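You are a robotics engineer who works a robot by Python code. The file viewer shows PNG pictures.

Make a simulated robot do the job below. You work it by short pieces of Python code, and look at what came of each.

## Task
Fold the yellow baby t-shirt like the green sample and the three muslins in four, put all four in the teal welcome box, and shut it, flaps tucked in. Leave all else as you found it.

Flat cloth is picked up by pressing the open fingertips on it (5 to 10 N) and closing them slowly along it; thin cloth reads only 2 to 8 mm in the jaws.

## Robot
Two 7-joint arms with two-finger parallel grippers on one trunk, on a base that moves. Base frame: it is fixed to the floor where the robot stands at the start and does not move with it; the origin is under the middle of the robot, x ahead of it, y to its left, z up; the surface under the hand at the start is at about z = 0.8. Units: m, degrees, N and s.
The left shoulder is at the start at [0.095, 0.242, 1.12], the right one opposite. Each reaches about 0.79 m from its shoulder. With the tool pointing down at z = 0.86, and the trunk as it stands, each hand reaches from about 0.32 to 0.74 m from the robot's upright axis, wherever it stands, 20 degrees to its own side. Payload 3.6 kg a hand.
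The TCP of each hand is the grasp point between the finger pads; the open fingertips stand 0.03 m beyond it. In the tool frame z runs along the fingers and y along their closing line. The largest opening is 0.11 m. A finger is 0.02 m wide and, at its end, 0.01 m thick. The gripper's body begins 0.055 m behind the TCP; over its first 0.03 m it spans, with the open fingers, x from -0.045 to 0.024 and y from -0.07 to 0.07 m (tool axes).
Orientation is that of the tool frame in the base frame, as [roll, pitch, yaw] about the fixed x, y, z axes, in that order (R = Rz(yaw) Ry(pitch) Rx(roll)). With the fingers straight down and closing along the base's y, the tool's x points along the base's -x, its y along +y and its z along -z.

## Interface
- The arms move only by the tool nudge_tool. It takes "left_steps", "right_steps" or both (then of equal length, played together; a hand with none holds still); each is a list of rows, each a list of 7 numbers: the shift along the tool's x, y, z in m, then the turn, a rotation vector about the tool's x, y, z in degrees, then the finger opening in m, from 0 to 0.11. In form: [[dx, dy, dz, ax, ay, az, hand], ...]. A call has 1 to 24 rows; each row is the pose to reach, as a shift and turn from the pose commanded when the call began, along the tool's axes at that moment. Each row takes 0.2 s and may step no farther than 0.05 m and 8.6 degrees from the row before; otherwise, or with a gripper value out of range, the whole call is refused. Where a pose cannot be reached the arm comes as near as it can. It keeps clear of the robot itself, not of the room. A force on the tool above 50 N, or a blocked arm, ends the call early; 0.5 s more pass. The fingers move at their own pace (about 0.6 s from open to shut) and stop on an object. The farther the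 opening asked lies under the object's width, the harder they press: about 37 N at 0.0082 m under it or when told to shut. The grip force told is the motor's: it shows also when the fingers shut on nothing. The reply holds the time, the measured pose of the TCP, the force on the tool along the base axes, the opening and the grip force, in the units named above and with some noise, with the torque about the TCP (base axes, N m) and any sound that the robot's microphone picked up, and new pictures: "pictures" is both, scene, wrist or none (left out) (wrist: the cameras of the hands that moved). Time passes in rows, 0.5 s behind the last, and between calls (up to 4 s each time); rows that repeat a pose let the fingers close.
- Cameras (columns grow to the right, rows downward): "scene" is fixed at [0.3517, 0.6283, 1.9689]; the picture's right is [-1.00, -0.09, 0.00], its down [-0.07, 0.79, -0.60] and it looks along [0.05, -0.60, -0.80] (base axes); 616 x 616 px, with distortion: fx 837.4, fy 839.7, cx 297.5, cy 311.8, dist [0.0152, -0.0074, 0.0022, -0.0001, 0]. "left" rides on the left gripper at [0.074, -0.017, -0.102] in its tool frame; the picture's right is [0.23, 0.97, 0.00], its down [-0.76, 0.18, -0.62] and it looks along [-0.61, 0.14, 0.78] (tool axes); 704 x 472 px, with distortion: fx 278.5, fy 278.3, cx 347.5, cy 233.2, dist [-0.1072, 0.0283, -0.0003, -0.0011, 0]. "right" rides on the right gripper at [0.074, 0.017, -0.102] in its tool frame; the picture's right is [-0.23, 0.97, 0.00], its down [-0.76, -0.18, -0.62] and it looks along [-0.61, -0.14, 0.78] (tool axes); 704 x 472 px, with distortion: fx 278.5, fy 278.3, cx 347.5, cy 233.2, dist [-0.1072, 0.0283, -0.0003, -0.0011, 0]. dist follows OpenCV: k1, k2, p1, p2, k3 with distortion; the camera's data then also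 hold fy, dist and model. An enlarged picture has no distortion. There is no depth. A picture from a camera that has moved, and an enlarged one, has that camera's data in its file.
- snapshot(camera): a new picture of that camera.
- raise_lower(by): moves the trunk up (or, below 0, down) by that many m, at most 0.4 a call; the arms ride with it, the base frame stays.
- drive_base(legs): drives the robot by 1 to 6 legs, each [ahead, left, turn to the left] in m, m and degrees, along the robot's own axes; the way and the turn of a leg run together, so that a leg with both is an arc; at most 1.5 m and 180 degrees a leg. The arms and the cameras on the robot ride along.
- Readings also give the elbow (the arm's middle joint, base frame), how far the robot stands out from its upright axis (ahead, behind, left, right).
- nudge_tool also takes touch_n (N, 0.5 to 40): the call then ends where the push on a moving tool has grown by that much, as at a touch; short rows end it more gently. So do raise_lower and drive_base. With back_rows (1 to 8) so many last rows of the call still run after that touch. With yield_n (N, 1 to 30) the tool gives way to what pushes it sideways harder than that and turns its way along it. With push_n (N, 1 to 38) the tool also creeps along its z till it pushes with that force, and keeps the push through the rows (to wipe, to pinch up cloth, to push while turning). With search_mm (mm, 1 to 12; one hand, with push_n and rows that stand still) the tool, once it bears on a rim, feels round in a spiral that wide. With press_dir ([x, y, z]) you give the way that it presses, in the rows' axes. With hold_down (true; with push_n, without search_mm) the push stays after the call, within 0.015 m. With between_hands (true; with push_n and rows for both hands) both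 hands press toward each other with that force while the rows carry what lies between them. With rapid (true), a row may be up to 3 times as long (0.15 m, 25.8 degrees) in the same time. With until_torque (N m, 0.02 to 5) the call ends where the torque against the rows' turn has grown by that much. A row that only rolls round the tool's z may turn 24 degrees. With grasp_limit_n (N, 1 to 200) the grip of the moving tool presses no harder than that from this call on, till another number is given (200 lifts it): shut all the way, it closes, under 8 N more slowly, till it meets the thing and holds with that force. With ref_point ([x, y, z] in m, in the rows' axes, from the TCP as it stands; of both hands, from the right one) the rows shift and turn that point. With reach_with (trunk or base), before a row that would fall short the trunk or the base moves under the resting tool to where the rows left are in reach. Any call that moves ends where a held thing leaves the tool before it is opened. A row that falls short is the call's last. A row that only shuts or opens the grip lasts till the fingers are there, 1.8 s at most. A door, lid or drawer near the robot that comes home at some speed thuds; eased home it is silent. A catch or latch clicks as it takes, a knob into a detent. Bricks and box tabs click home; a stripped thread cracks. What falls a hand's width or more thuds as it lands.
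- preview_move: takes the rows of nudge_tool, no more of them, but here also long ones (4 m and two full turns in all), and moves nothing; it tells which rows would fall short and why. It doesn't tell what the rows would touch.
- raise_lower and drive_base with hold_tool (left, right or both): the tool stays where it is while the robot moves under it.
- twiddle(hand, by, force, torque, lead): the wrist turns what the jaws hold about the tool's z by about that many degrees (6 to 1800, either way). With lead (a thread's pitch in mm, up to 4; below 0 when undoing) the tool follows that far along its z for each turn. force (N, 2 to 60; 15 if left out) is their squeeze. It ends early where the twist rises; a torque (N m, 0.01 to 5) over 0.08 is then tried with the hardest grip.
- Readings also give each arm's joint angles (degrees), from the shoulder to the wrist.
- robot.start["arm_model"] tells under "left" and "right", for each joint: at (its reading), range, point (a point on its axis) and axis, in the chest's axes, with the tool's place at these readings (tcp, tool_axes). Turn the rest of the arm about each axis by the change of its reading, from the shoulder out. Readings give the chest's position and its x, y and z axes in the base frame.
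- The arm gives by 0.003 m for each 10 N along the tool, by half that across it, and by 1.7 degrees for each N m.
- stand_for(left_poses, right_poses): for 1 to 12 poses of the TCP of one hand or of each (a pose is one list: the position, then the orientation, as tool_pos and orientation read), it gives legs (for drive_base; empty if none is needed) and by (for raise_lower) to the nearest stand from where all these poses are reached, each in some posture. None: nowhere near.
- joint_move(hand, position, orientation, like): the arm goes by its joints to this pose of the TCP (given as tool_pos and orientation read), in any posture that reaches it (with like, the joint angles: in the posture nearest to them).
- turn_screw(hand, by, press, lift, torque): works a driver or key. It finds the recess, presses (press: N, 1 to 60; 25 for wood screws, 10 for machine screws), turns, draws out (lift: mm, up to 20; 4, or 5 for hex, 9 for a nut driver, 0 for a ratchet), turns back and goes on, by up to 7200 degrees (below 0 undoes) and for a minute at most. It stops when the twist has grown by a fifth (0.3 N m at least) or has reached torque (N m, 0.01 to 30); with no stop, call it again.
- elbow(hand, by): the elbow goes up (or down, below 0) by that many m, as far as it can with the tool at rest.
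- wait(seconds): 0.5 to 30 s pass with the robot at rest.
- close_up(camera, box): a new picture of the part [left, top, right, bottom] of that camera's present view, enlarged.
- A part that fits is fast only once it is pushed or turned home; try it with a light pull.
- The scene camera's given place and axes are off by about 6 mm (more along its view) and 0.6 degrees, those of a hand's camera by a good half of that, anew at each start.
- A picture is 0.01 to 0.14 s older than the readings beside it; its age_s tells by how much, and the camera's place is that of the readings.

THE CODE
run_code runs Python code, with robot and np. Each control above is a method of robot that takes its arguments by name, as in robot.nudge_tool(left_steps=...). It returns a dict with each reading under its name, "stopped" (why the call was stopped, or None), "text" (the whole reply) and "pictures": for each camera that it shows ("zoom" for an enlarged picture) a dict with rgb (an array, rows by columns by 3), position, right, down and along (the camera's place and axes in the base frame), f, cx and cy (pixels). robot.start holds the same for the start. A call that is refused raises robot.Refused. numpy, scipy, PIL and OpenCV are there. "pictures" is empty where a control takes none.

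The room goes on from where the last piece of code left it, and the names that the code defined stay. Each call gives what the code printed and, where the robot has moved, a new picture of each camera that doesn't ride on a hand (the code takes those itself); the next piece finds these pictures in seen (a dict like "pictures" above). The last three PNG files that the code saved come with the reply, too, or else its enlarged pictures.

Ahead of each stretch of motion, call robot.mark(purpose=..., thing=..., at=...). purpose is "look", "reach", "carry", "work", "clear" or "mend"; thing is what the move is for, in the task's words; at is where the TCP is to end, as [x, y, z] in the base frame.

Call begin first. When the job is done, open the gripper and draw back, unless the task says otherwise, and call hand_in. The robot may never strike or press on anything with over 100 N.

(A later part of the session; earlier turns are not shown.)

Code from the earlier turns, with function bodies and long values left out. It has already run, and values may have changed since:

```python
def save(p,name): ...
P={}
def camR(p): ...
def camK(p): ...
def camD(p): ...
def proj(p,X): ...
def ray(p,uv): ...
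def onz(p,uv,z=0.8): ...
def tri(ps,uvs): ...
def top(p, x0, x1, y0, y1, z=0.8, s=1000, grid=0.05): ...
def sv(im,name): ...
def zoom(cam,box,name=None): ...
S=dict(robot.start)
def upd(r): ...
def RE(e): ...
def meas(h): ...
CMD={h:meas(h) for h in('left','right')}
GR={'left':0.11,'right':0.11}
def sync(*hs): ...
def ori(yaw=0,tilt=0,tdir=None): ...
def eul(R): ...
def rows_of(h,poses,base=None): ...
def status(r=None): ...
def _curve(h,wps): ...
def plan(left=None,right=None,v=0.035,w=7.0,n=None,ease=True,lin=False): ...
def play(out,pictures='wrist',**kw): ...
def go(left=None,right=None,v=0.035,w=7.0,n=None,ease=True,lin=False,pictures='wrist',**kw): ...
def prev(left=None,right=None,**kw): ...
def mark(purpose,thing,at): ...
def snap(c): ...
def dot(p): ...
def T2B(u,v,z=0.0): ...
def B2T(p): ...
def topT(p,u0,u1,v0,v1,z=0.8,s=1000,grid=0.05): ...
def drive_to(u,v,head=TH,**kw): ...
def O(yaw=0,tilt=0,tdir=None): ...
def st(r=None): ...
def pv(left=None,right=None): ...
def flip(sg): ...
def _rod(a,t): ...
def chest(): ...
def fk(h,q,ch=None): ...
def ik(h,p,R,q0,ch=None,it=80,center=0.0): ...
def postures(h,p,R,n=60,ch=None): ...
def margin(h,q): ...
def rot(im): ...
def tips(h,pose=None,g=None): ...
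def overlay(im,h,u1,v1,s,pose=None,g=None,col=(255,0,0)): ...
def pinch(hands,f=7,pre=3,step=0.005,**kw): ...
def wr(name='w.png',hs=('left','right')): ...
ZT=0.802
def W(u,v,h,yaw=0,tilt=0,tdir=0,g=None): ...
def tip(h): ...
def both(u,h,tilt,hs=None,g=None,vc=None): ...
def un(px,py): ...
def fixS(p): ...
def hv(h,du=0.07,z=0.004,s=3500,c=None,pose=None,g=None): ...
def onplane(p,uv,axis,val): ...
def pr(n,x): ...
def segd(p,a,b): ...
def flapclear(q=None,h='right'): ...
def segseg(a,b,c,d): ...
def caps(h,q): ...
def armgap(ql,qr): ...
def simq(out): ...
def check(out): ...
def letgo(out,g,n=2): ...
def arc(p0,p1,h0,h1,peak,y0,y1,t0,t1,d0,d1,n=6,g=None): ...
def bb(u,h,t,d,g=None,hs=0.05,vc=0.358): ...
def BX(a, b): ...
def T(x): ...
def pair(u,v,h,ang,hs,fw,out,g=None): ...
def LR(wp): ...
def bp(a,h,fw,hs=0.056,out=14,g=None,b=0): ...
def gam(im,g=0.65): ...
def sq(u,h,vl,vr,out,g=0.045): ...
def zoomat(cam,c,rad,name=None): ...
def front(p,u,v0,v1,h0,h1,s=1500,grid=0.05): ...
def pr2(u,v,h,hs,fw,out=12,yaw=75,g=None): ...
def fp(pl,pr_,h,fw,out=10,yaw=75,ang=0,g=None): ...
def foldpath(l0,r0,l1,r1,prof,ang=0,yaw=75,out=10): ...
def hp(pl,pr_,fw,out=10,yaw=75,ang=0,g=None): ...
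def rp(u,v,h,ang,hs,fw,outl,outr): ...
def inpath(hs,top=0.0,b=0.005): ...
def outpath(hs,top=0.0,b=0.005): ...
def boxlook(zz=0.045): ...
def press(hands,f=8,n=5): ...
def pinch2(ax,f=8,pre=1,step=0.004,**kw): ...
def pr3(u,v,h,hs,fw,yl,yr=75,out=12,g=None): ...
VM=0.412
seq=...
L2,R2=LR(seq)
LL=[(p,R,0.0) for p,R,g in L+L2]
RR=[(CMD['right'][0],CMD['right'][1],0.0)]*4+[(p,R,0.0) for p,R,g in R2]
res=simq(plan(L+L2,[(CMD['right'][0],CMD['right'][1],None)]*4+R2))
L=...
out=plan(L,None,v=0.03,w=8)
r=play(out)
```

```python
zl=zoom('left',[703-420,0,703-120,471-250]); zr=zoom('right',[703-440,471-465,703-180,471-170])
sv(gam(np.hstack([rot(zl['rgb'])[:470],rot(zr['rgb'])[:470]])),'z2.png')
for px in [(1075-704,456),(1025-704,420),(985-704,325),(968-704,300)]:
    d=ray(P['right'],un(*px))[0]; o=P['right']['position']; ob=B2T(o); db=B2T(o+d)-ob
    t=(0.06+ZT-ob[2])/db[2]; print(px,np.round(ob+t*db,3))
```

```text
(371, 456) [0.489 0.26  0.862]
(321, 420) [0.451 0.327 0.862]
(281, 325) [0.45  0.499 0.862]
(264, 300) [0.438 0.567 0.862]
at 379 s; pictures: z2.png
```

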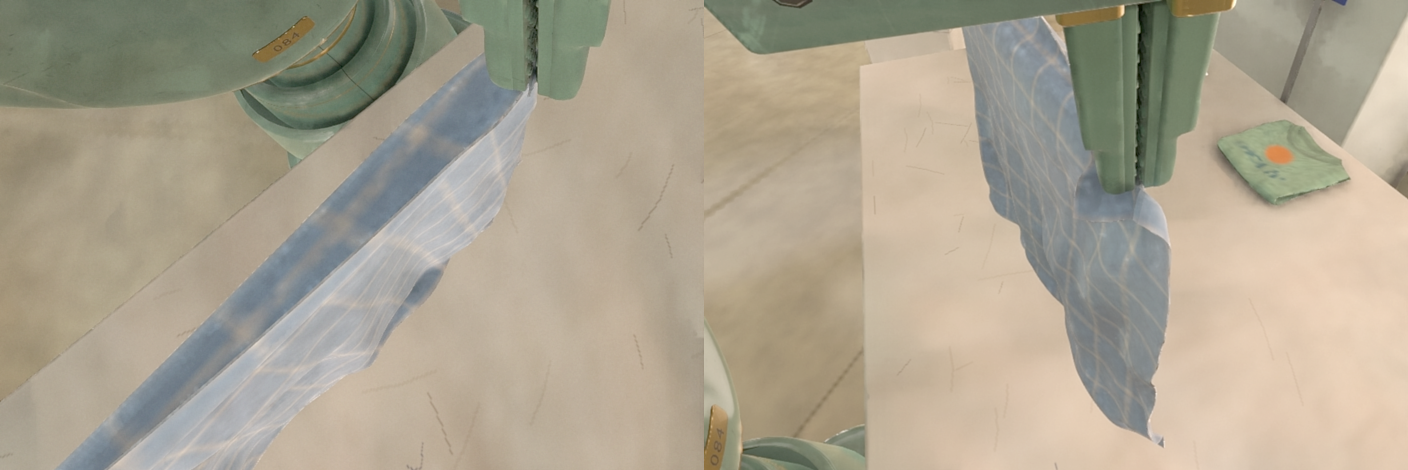

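```python
VM=0.412; HM=0.121
seq=[pr3(0.455,VM,0.335,HM,8,-232),pr3(0.42,VM,0.305,HM,2,-229),pr3(0.44,VM,0.275,HM,0,-226),pr3(0.55,VM,0.185,HM,-4,-220),pr3(0.66,VM,0.09,HM,-6,-214),pr3(0.705,VM,0.07,HM,-4,-212)]
L,R=LR(seq)
out=plan(L,R,v=0.028); check(out); prev(L,R,v=0.028)
fo=[pr3(0.66,VM,0.112,HM,-2,-214),pr3(0.595,VM,0.128,HM,10,-218),pr3(0.52,VM,0.098,HM,22,-222),pr3(0.465,VM,0.045,HM,27,-225),pr3(0.445,VM,0.016,HM,28,-225)]
L2,R2=LR(fo)
r=pv([(p,R_,0.0) for p,R_,g in L+L2],[(p,R_,0.0) for p,R_,g in R+R2])
```

```text
arm gap (np.float64(0.152), 7, 8) row 0 flap 0.042 ikerr 0.0011
18 rows: every row is in reach
every row is in reach
at 379 s; pictures: scene
```

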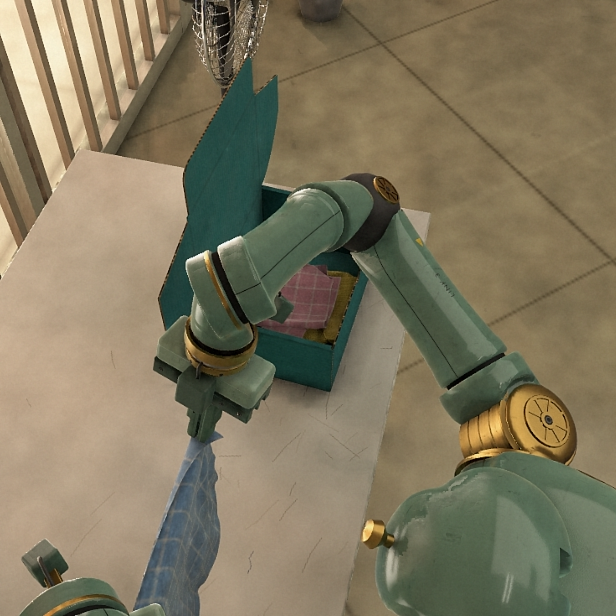

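```python
VM=0.422
seq=[pr3(0.45,0.412,0.335,HM,8,-232),pr3(0.42,VM,0.305,HM,2,-229),pr3(0.44,VM,0.275,HM,0,-226),pr3(0.55,VM,0.185,HM,-4,-220),pr3(0.66,VM,0.09,HM,-6,-214),pr3(0.705,VM,0.07,HM,-4,-212)]
L,R=LR(seq)
out=plan(L,R,v=0.028); check(out)
mark('work','blue muslin',L[-1][0])
r=play(out); st(r); print(tip('left'),tip('right'))
wr()
a=topT(P['right'],0.36,0.76,0.23,0.62,z=ZT+0.002,s=1700,grid=0.05)
b=topT(P['left'],0.36,0.76,0.23,0.62,z=ZT+0.002,s=1700,grid=0.05)
sv(gam(np.hstack([b,a])),'t2.png')
```

```text
arm gap (np.float64(0.152), 7, 8) row 0 flap 0.047 ikerr 0.0006
["left joints allow a turn about the tool's z of: [10.0, -340.0]", "right joints allow a turn about the tool's z of: [200.0, -150.0]"]
left uvz [0.7063 0.5488 0.9005] [167.7, -3.2, -41.0] F [-1.1, -1.3, -0.7] open 0.0018 gf 37.5 q [94.2, 1.6, -61.8, 20.0, 110.6, -112.4, -158.9]
right uvz [0.7057 0.2935 0.896 ] [172.6, 10.4, -115.3] F [-0.1, 2.0, 0.0] open 0.0013 gf 37.1 q [95.6, -1.8, -64.2, 13.0, 111.7, -110.5, -25.5]
t 382.8 base uv [0.0249 0.4172] -9.3 chest [0.104 0.418 1.125]
[0.7043 0.5425 0.0692] [0.7035 0.2997 0.0647]
at 383 s; pictures: scene, w.png, t2.png
```

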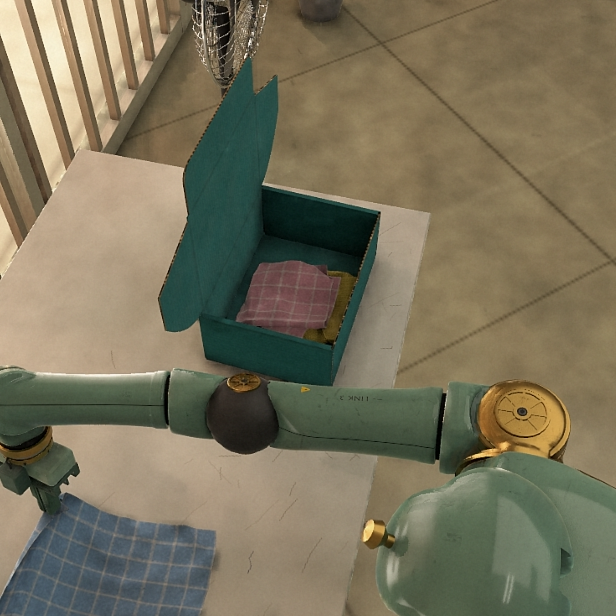

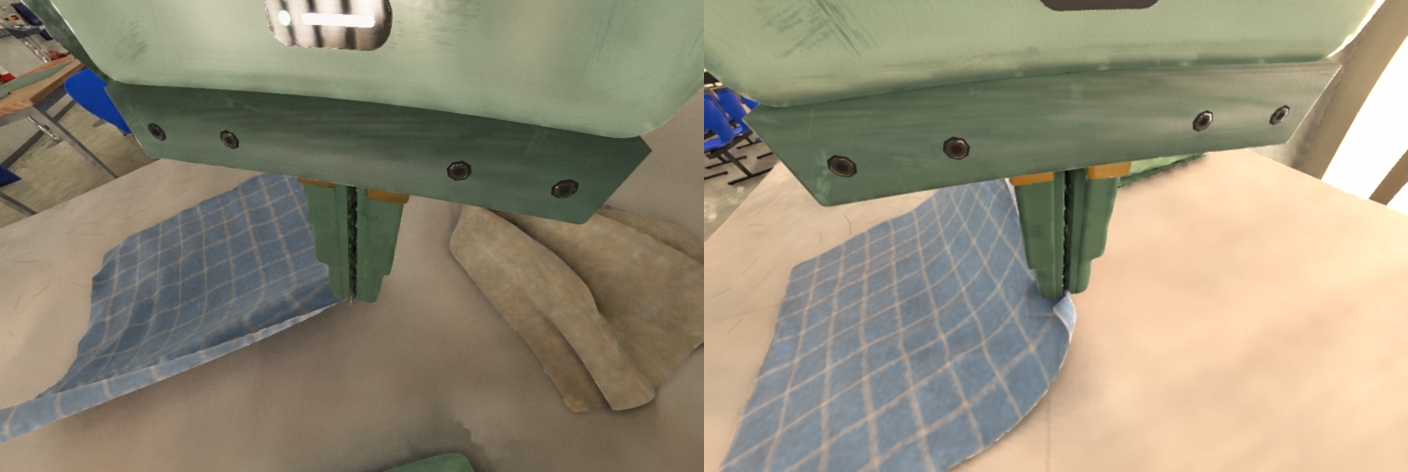

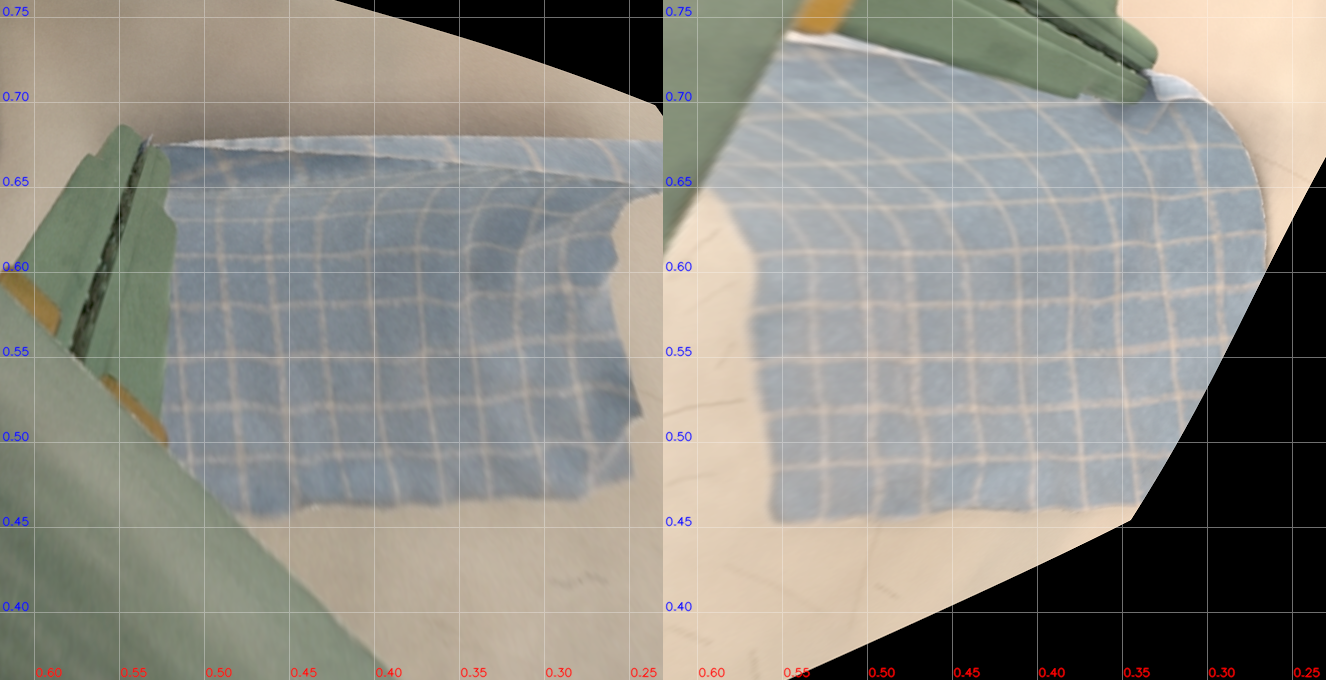

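```python
z=zoom('scene',[0,460,240,616],'z1.png')
zs=fixS(z)
sv(gam(topT(zs,0.40,0.76,0.20,0.45,z=ZT+0.002,s=2000,grid=0.05)),'t1.png')
zr=zoom('right',[703-400,471-360,703-300,471-255]); zl=zoom('left',[703-400,471-345,703-270,471-250])
sv(gam(np.hstack([rot(zl['rgb'])[:470],rot(zr['rgb'])[:470]])),'z2.png')
```

```text
at 383 s; pictures: z1.png, t1.png, z2.png
```

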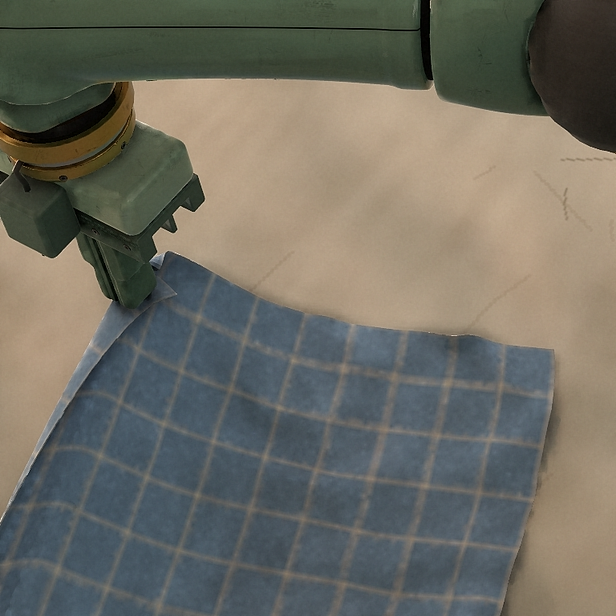

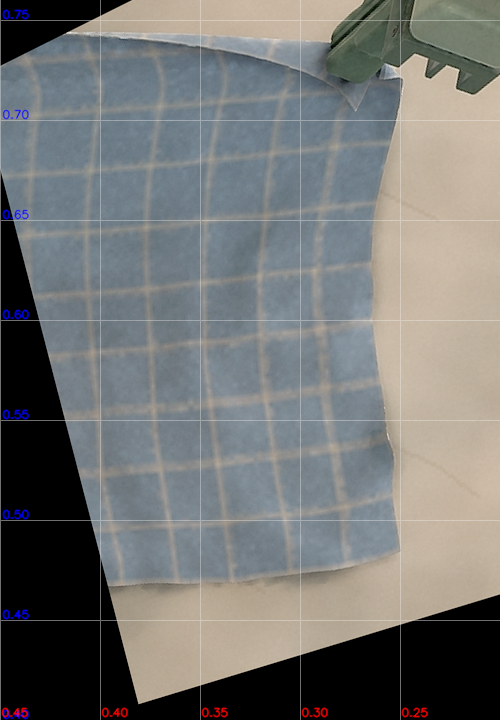

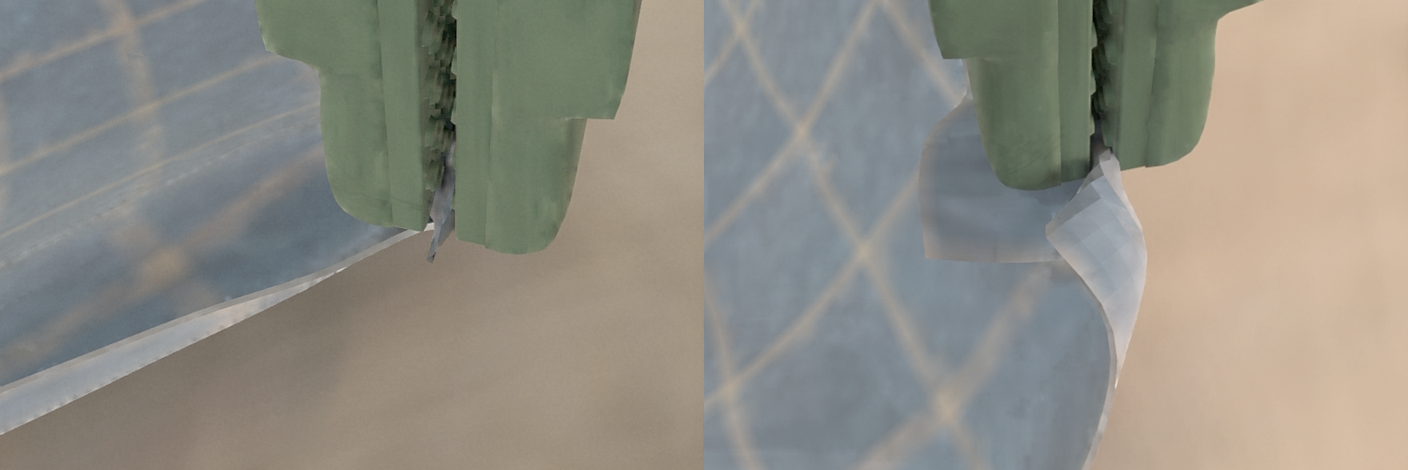

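```python
def fold2(l0,r0,l1,r1,prof,out=10):
    l0,r0,l1,r1=map(np.array,(l0,r0,l1,r1)); L=[];R=[]
    for s,h,fw,yl,yr in prof:
        pl=l0+(l1-l0)*s; pr_=r0+(r1-r0)*s
        L.append(W(pl[0],pl[1],h,yl,np.hypot(fw,out),np.degrees(np.arctan2(-out,fw))))
        R.append(W(pr_[0],pr_[1],h,yr,np.hypot(fw,out),np.degrees(np.arctan2(out,fw))))
    return L,R
L,R=fold2((0.704,0.5425),(0.704,0.3005),(0.466,0.531),(0.492,0.291),[(0.17,0.110,-2,-215,76),(0.42,0.126,10,-221,78),(0.70,0.098,22,-228,80),(0.92,0.045,28,-233,82),(1,0.016,30,-235,83)])
out=plan(L,R,v=0.024); check(out); prev(L,R,v=0.024)
```

```text
arm gap (np.float64(0.137), 7, 8) row 14 flap 0.052 ikerr 0.0001
15 rows: every row is in reach
at 383 s; pictures: scene
```

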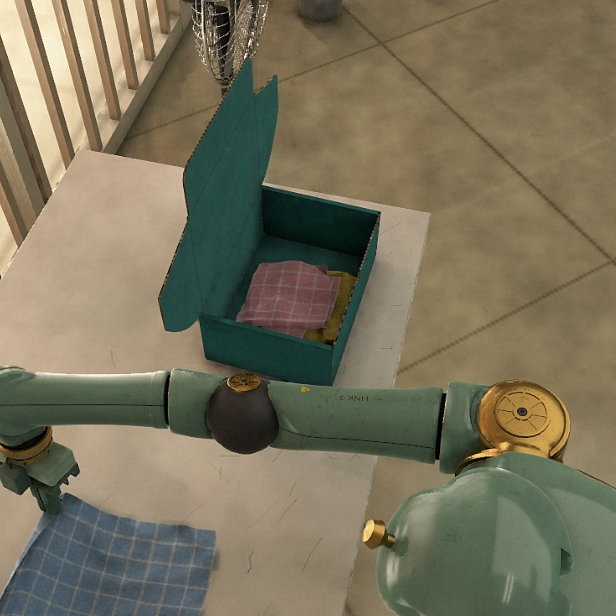

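```python
mark('work','blue muslin',L[-1][0])
r=play(out); st(r); print(tip('left'),tip('right'))
wr()
a=topT(P['right'],0.40,0.68,0.23,0.60,z=ZT+0.004,s=1900,grid=0.05)
b=topT(P['left'],0.40,0.68,0.23,0.60,z=ZT+0.004,s=1900,grid=0.05)
sv(gam(np.hstack([b,a])),'t2.png')
z=zoom('scene',[60,460,260,616],'z1.png')
```

```text
["left joints allow a turn about the tool's z of: [60.0, -270.0]", "right joints allow a turn about the tool's z of: [190.0, -240.0]"]
left uvz [0.4511 0.5357 0.8439] [-160.1, -25.1, -68.5] F [-1.0, -0.4, -1.1] open 0.0018 gf 36.9 q [59.5, 42.3, -72.8, 136.8, 65.0, -108.5, -116.8]
right uvz [0.4764 0.2855 0.8403] [-151.1, 12.9, -102.9] F [-0.2, 0.6, 0.7] open 0.0013 gf 37.0 q [61.9, 45.2, -72.9, 132.7, 64.5, -101.0, 28.6]
t 386.3 base uv [0.025  0.4172] -9.3 chest [0.104 0.418 1.125]
[0.466  0.5307 0.0164] [0.4913 0.2905 0.0127]
at 386 s; pictures: scene, w.png, t2.png, z1.png
```

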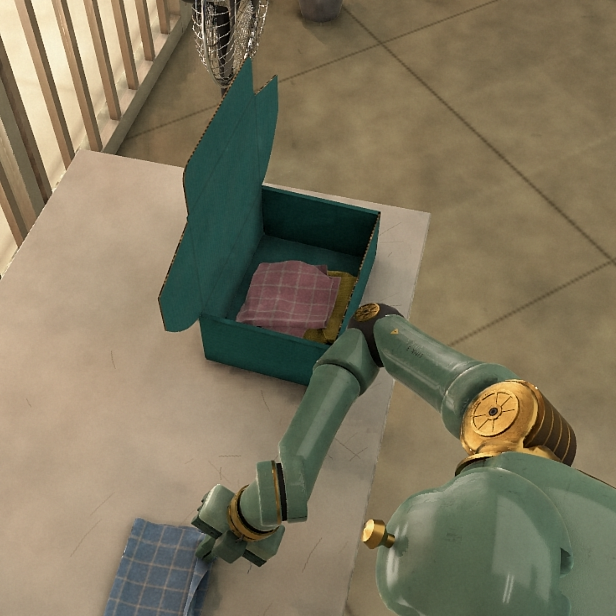

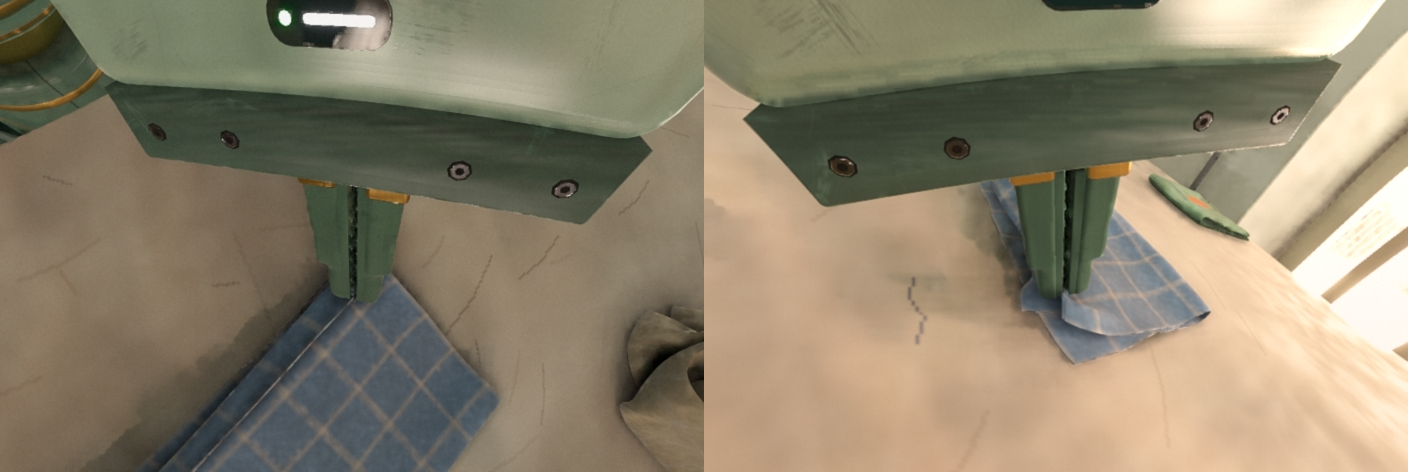

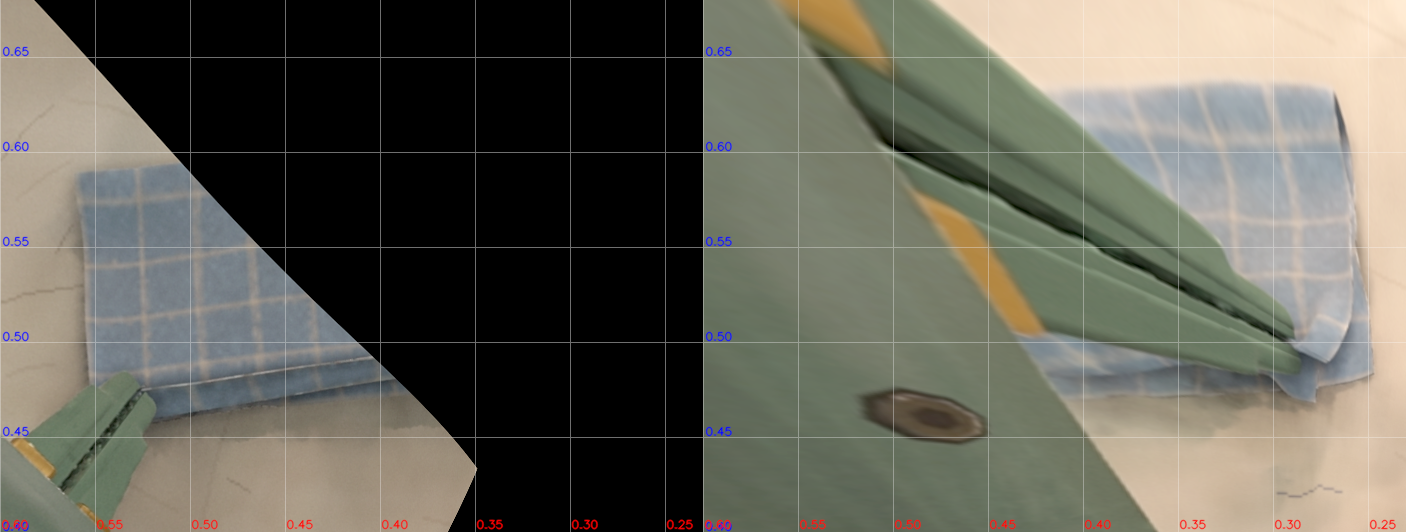

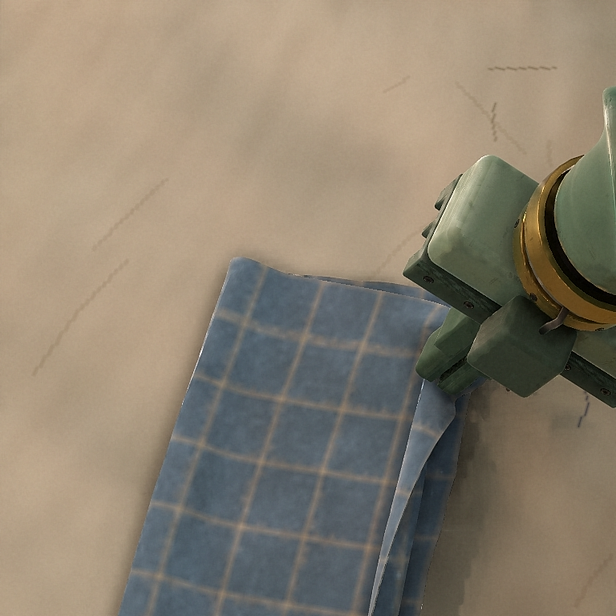

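```python
L=[W(0.468,0.533,0.05,-232,27,-18,g=0.022),W(0.52,0.51,0.10,-205,8,-60,g=0.035),W(0.60,0.425,0.085,-176,9,184,g=0.044)]
R=[W(0.49,0.288,0.05,78,28,18,g=0.022),W(0.478,0.32,0.10,42,20,12,g=0.035),W(0.478,0.395,0.085,4,16,4,g=0.044)]
out=letgo(plan(L,R,v=0.03,w=7.5),0.02,3); check(out); prev(L,R,v=0.03,w=7.5)
```

```text
arm gap (np.float64(0.032), 8, 8) row 15 flap 0.119 ikerr 0.0001
13 rows: every row is in reach
at 386 s; pictures: scene
```

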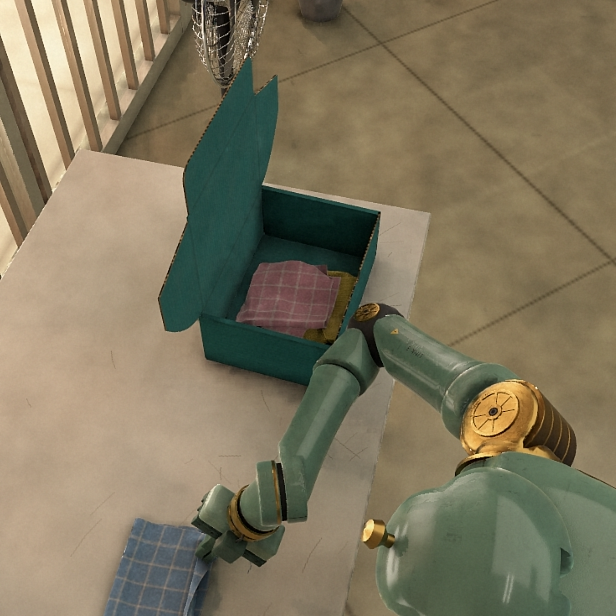

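```python
L=[W(0.468,0.533,0.04,-234,28,-18,g=0.022),W(0.474,0.531,0.075,-228,22,-22,g=0.03)]
R=[W(0.49,0.288,0.04,81,29,18,g=0.022),W(0.486,0.292,0.075,74,26,17,g=0.03)]
out=letgo(plan(L,R,v=0.025,w=7.5),0.02,3)
mark('clear','blue muslin',L[-1][0])
r=play(out); print(tip('left'),tip('right'))
wr()
a=topT(P['right'],0.40,0.68,0.23,0.60,z=ZT+0.004,s=1900,grid=0.05)
b=topT(P['left'],0.40,0.68,0.23,0.60,z=ZT+0.004,s=1900,grid=0.05)
sv(gam(np.hstack([b,a])),'t2.png')
z=zoom('scene',[60,460,260,616],'z1.png')
```

```text
[0.4744 0.5306 0.0755] [0.4862 0.2912 0.0715]
at 388 s; pictures: scene, w.png, t2.png, z1.png
```

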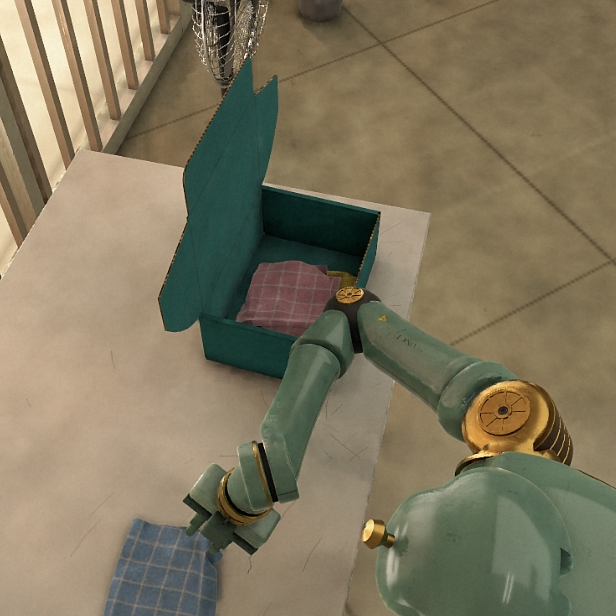

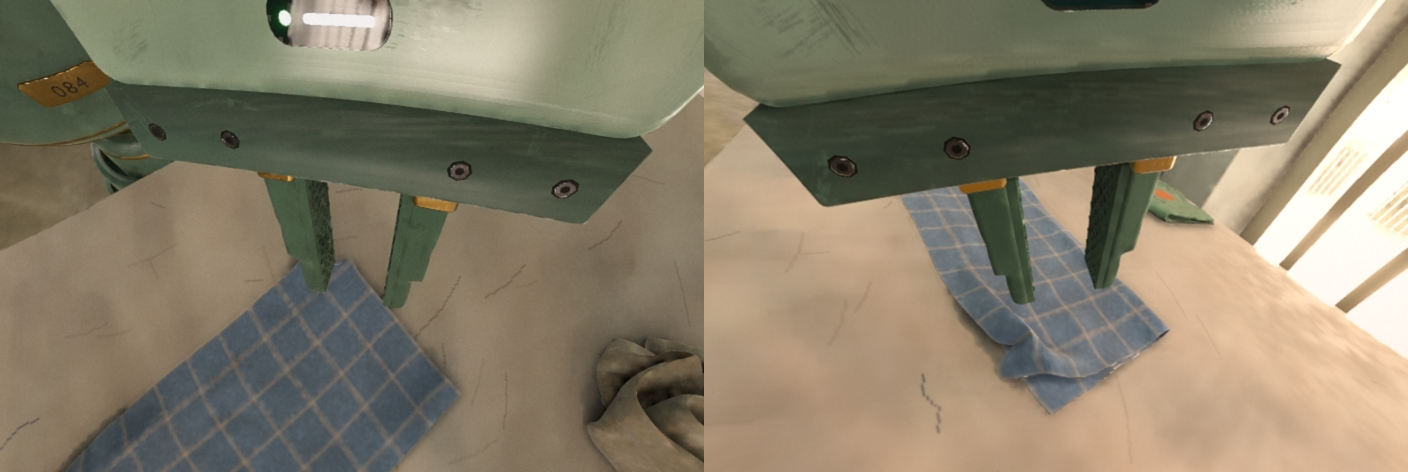

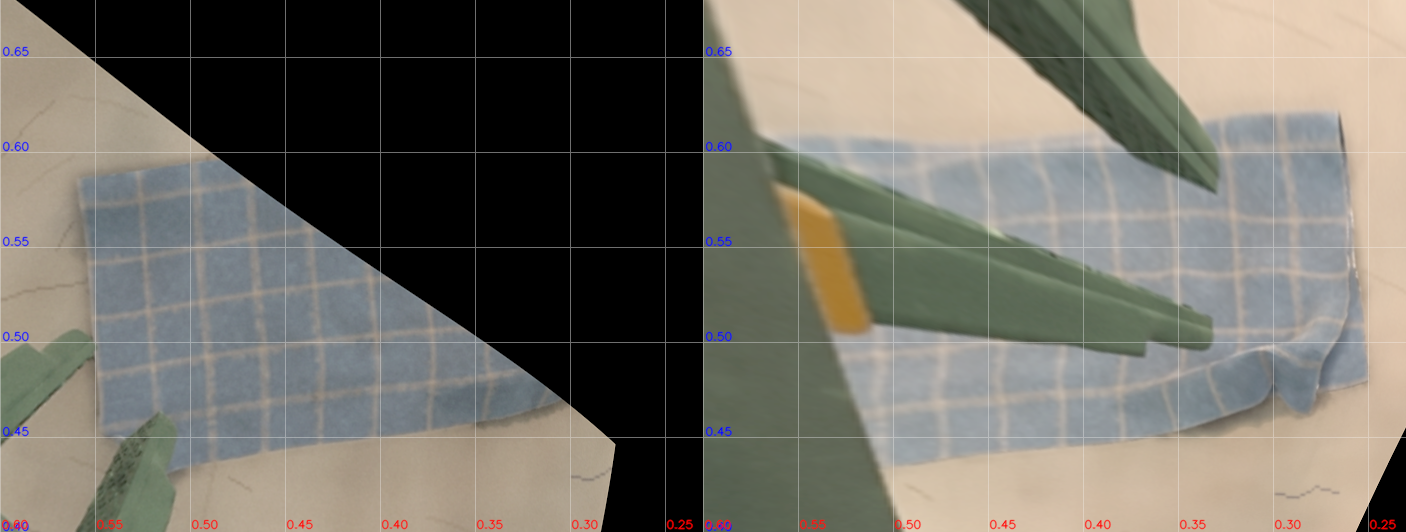

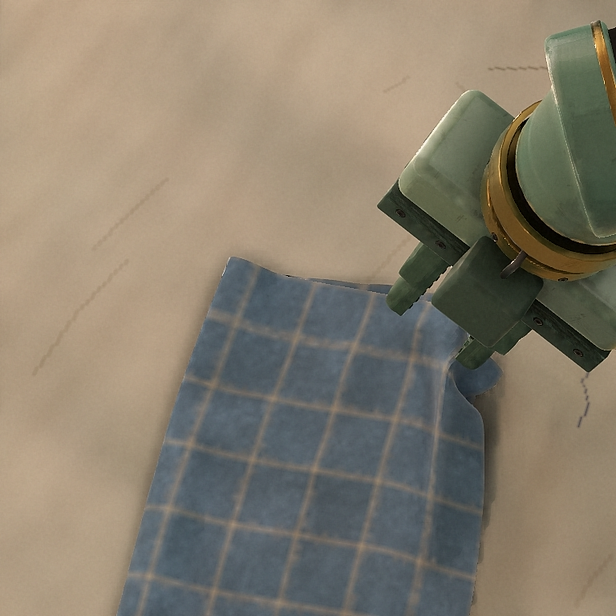

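```python
zr=zoom('right',[703-400,471-420,703-240,471-290]); zl=zoom('left',[703-400,471-330,703-270,471-240])
sv(gam(np.hstack([rot(zl['rgb'])[:470],rot(zr['rgb'])[:470]])),'z2.png')
```

```text
at 388 s; pictures: z2.png
```

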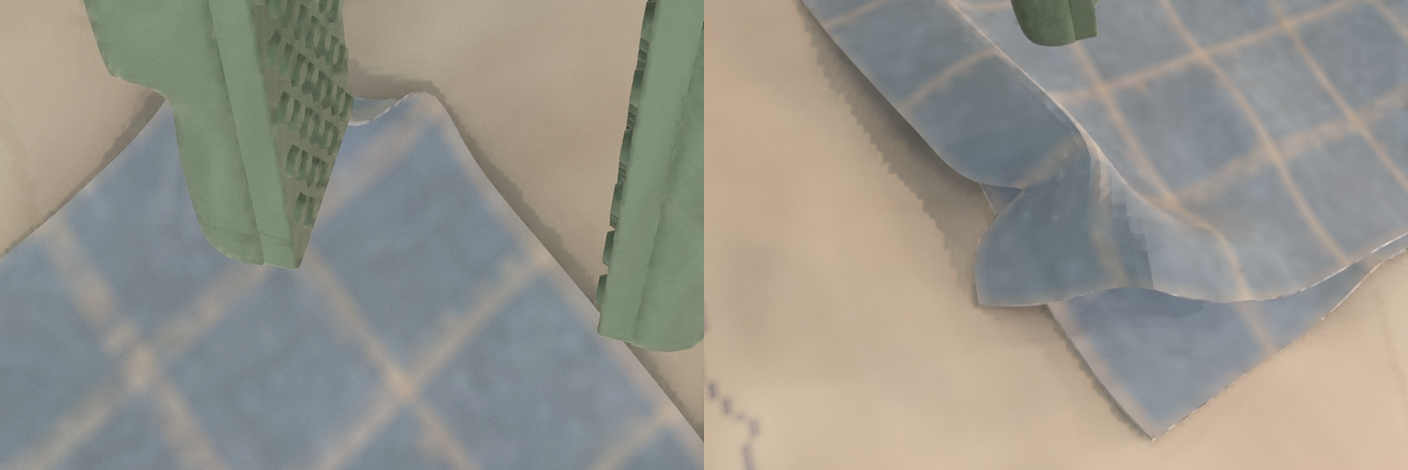

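```python
L=[W(0.53,0.50,0.095,-203,8,-70,g=0.04),W(0.592,0.425,0.07,-177,9,185,g=0.044),W(0.593,0.411,0.03,-175,9,185,g=0.044)]
R=[W(0.478,0.33,0.095,40,20,12,g=0.04),W(0.48,0.393,0.07,8,16,5,g=0.044),W(0.484,0.402,0.03,5,16,5,g=0.044)]
out=plan(L,R,v=0.03,w=7.5); check(out)
mark('reach','blue muslin',L[-1][0])
r=play(out); st(r); print(tip('left'),tip('right'))
wr()
a=overlay(topT(P['right'],0.42,0.66,0.24,0.58,z=ZT+0.003,s=2000,grid=0.05),'right',0.66,0.58,2000)
b=overlay(topT(P['left'],0.42,0.66,0.24,0.58,z=ZT+0.003,s=2000,grid=0.05),'left',0.66,0.58,2000)
sv(gam(np.hstack([b,a])),'t2.png')
```

```text
arm gap (np.float64(0.014), 8, 8) row 11 flap 0.121 ikerr 0.0
["left joints allow a turn about the tool's z of: [90.0, -280.0]", "right joints allow a turn about the tool's z of: [40.0, -300.0]"]
left uvz [0.5974 0.4111 0.8626] [179.9, 8.9, -4.4] F [-0.5, 0.4, -0.2] open 0.0437 gf 0.1 q [89.2, -1.4, -79.2, 52.0, 120.0, -117.3, -83.2]
right uvz [0.4756 0.4005 0.8568] [-179.9, 15.9, 175.5] F [-0.5, 0.1, 0.1] open 0.0424 gf 0.1 q [82.9, 18.1, -85.7, 112.9, 95.6, -116.6, 126.2]
t 391.4 base uv [0.025  0.4172] -9.3 chest [0.104 0.419 1.124]
[0.5928 0.4107 0.031 ] [0.4838 0.4012 0.0259]
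at 391 s; pictures: scene, w.png, t2.png
```

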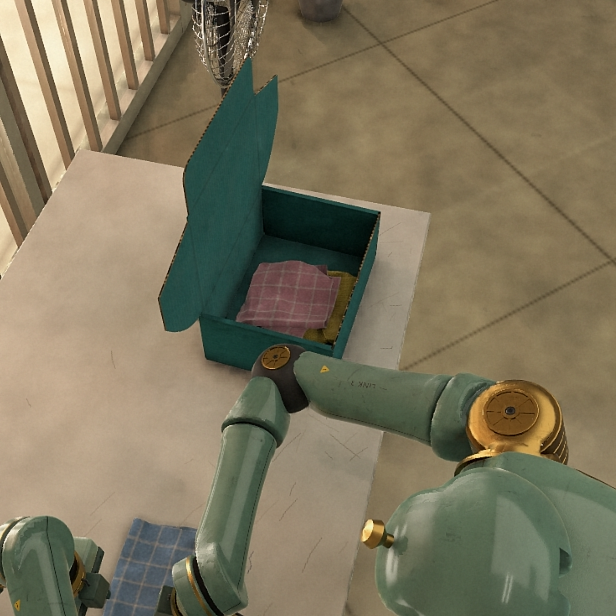

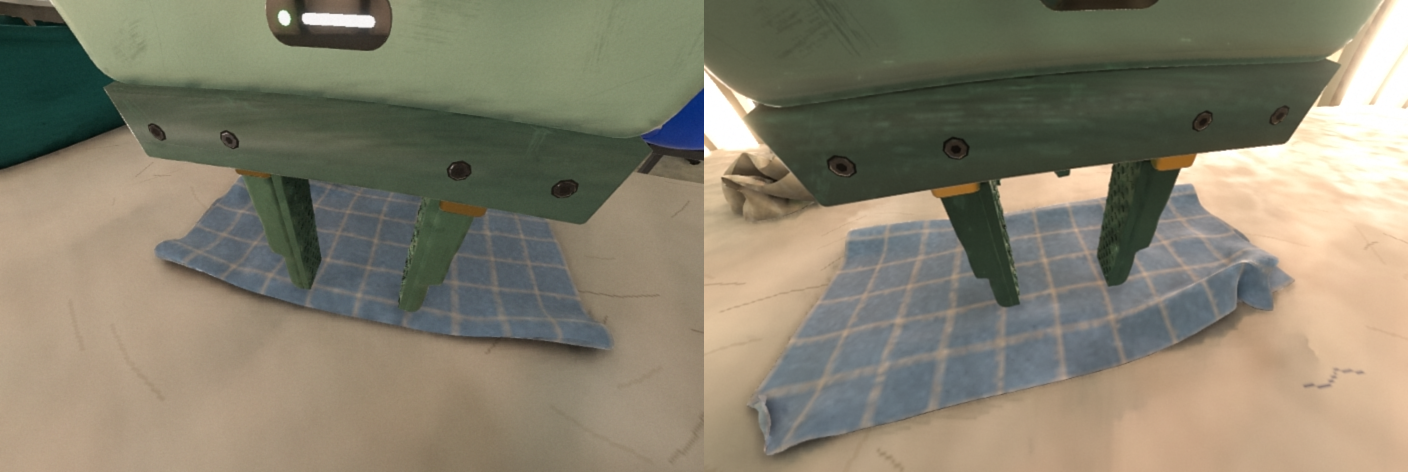

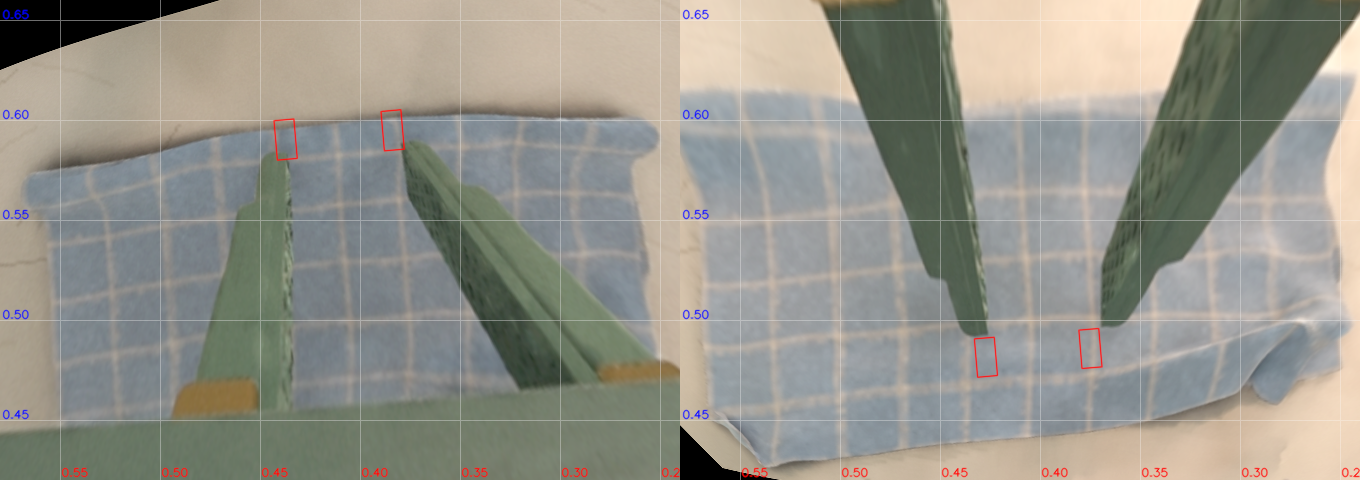

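```python
L=[W(0.587,0.411,0.016,-176,11,184,g=0.044),W(0.586,0.411,0.0065,-176,11,184,g=0.044)]
R=[W(0.484,0.405,0.018,4,16,4,g=0.044),W(0.484,0.4055,0.0125,4,16,4,g=0.044)]
out=plan(L,R,v=0.012); check(out); prev(L,R,v=0.012)
mark('reach','blue muslin',L[-1][0])
r=play(out); print(tip('left'),tip('right'),S['left_wrist_force'],S['right_wrist_force'])
res=press(['left','right'],8,n=6)
```

```text
arm gap (np.float64(0.012), 8, 8) row 2 flap 0.13 ikerr 0.0001
4 rows: every row is in reach
[0.5861 0.4109 0.0071] [0.4841 0.4046 0.0081] [-0.3, 0.5, -0.4] [-0.5, 0.2, 0.1]
left dF [-1.7 -0.2 -8.8] dM [ 0.138  0.017 -0.036] centre of push y -0.0149 share -0.55 [-179.9, 10.7, -5.2] [0.5846 0.4101 0.0007]
right dF [-2.1 -0.3 -6.9] dM [-0.176  0.007  0.04 ] centre of push y 0.027 share 1.05 [179.6, 15.9, 174.5] [0.4849 0.4062 0.0058]
at 395 s; pictures: scene
```

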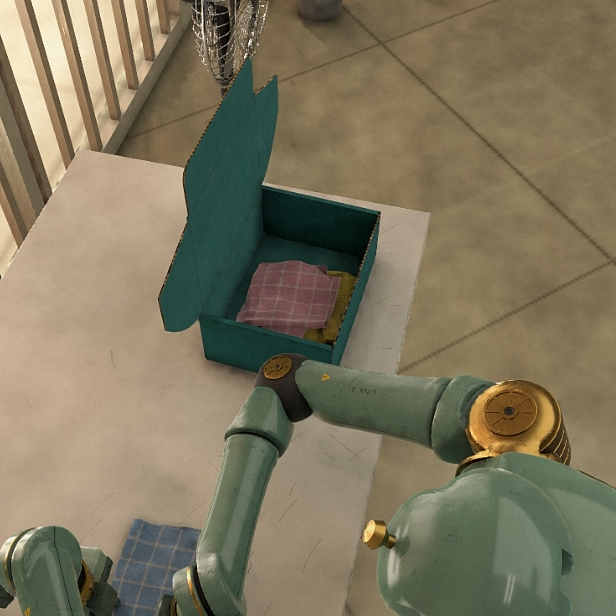

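```python
Z0={}
for h,df,dm in(('left',[-1.7,-0.2,-8.8],[0.138,0.017,-0.036]),('right',[-2.1,-0.3,-6.9],[-0.176,0.007,0.04])):
    R_=meas(h)[1]; Z0[h]=(np.array(S[h+'_wrist_force'])-R_.apply(df),np.array(S[h+'_moment'])-R_.apply(dm))
def press(hands,f=8,n=5,ax=None):
    if ax is None:
        for h in hands: Z0[h]=(np.array(S[h+'_wrist_force']),np.array(S[h+'_moment']))
    r=upd(robot.nudge_tool(**{h+'_steps':[[0,0,0,float(ax[h]) if ax else 0,0,0,GR[h]]]*n for h in hands},push_n=f,hold_down=True,pictures='none'))
    res={}
    for h in hands:
        p,R=meas(h); dm=R.inv().apply(np.array(S[h+'_moment'])-Z0[h][1]); df=R.inv().apply(np.array(S[h+'_wrist_force'])-Z0[h][0])
        y=(dm[0]+0.03*df[1])/df[2]; res[h]=(y/(S[h+'_opening']/2+0.005),dm[0]+0.03*df[1])
        print(h,'dF',np.round(df,1),'dM',np.round(dm,3),'share',round(res[h][0],2),S[h+'_orientation'],tip(h))
    sync(*hands); return res
res=press(['left','right'],8,n=2,ax={'left':0.3,'right':-0.65})
```

```text
left dF [-1.8 -0.5 -8.7] dM [ 0.117 -0.001 -0.032] share -0.44 [-179.9, 10.7, -5.2] [0.5846 0.4101 0.0007]
right dF [-1.9  1.  -7.2] dM [-0.096  0.03   0.018] share 0.37 [179.0, 16.0, 174.2] [0.4852 0.4055 0.0057]
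at 396 s; pictures: scene
```

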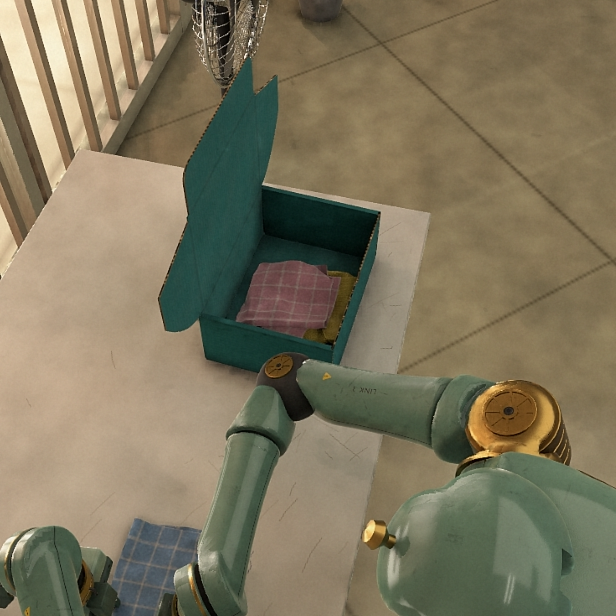

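```python
r=pinch2({'left':0.25,'right':-0.15},f=8.5); st(r); print(tip('left'),tip('right'))
wr()
```

```text
["left joints allow a turn about the tool's z of: [90.0, -280.0]", "right joints allow a turn about the tool's z of: [40.0, -290.0]"]
left uvz [0.5898 0.4104 0.8322] [-179.8, 10.9, -5.6] F [-0.3, 0.3, 7.2] open 0.0031 gf 12.3 q [85.8, -2.7, -78.9, 49.2, 117.5, -116.1, -86.8]
right uvz [0.4777 0.4042 0.8365] [179.4, 15.8, 174.7] F [-1.0, -0.8, 8.2] open 0.0026 gf 37.1 q [80.2, 17.7, -86.3, 110.8, 91.1, -113.7, 124.0]
t 404.8 base uv [0.025  0.4172] -9.3 chest [0.103 0.419 1.124]
[0.5842 0.4102 0.0007] [0.4858 0.4051 0.0056]
at 405 s; pictures: scene, w.png
```

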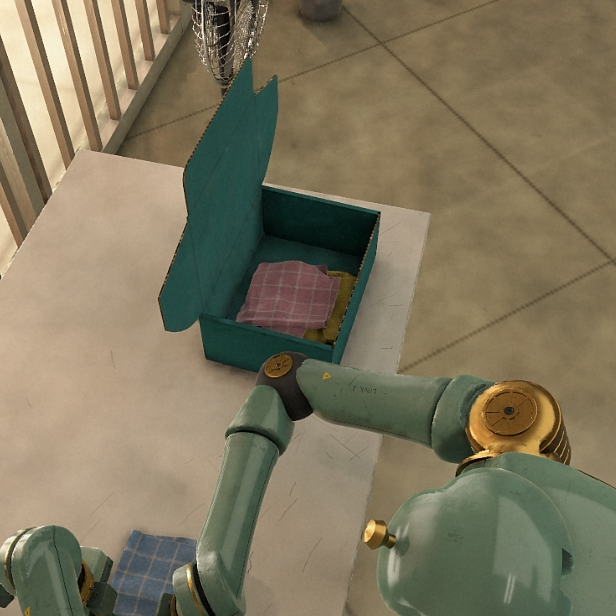

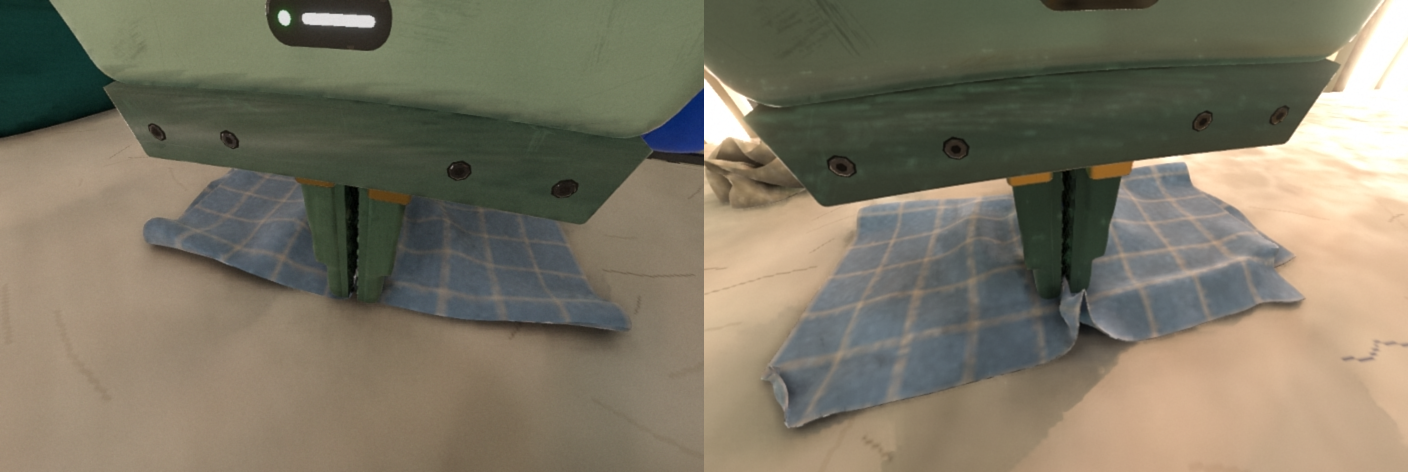

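```python
L=[W(0.5845,0.4102,0.012,-176,11,184,g=0.0),W(0.575,0.41,0.10,-176,11,184),W(0.56,0.409,0.19,-176,12,184)]
R=[W(0.4858,0.405,0.017,4,16,4,g=0.0),W(0.476,0.404,0.104,4,16,4),W(0.461,0.403,0.194,4,16,4)]
out=plan(L,R,v=0.022); check(out)
mark('work','blue muslin',L[-1][0])
r=play(out); st(r); print(tip('left'),tip('right'))
wr()
```

```text
arm gap (np.float64(0.009), 8, 8) row 0 flap 0.116 ikerr 0.0002
["left joints allow a turn about the tool's z of: [130.0, -250.0]", "right joints allow a turn about the tool's z of: [90.0, -330.0]"]
left uvz [0.567  0.4089 1.0181] [-179.6, 12.2, -5.1] F [-0.3, 0.6, -0.1] open 0.0029 gf 11.3 q [106.9, 0.9, -80.7, 59.1, 150.8, -135.0, -64.4]
right uvz [0.453  0.4025 1.0211] [179.9, 15.7, 174.6] F [-0.5, 0.1, -0.1] open 0.0026 gf 37.0 q [109.0, 17.0, -80.5, 116.6, 127.7, -122.5, 137.1]
t 407.3 base uv [0.025  0.4172] -9.3 chest [0.104 0.418 1.124]
[0.5606 0.4086 0.1868] [0.4611 0.4031 0.1902]
at 407 s; pictures: scene, w.png
```

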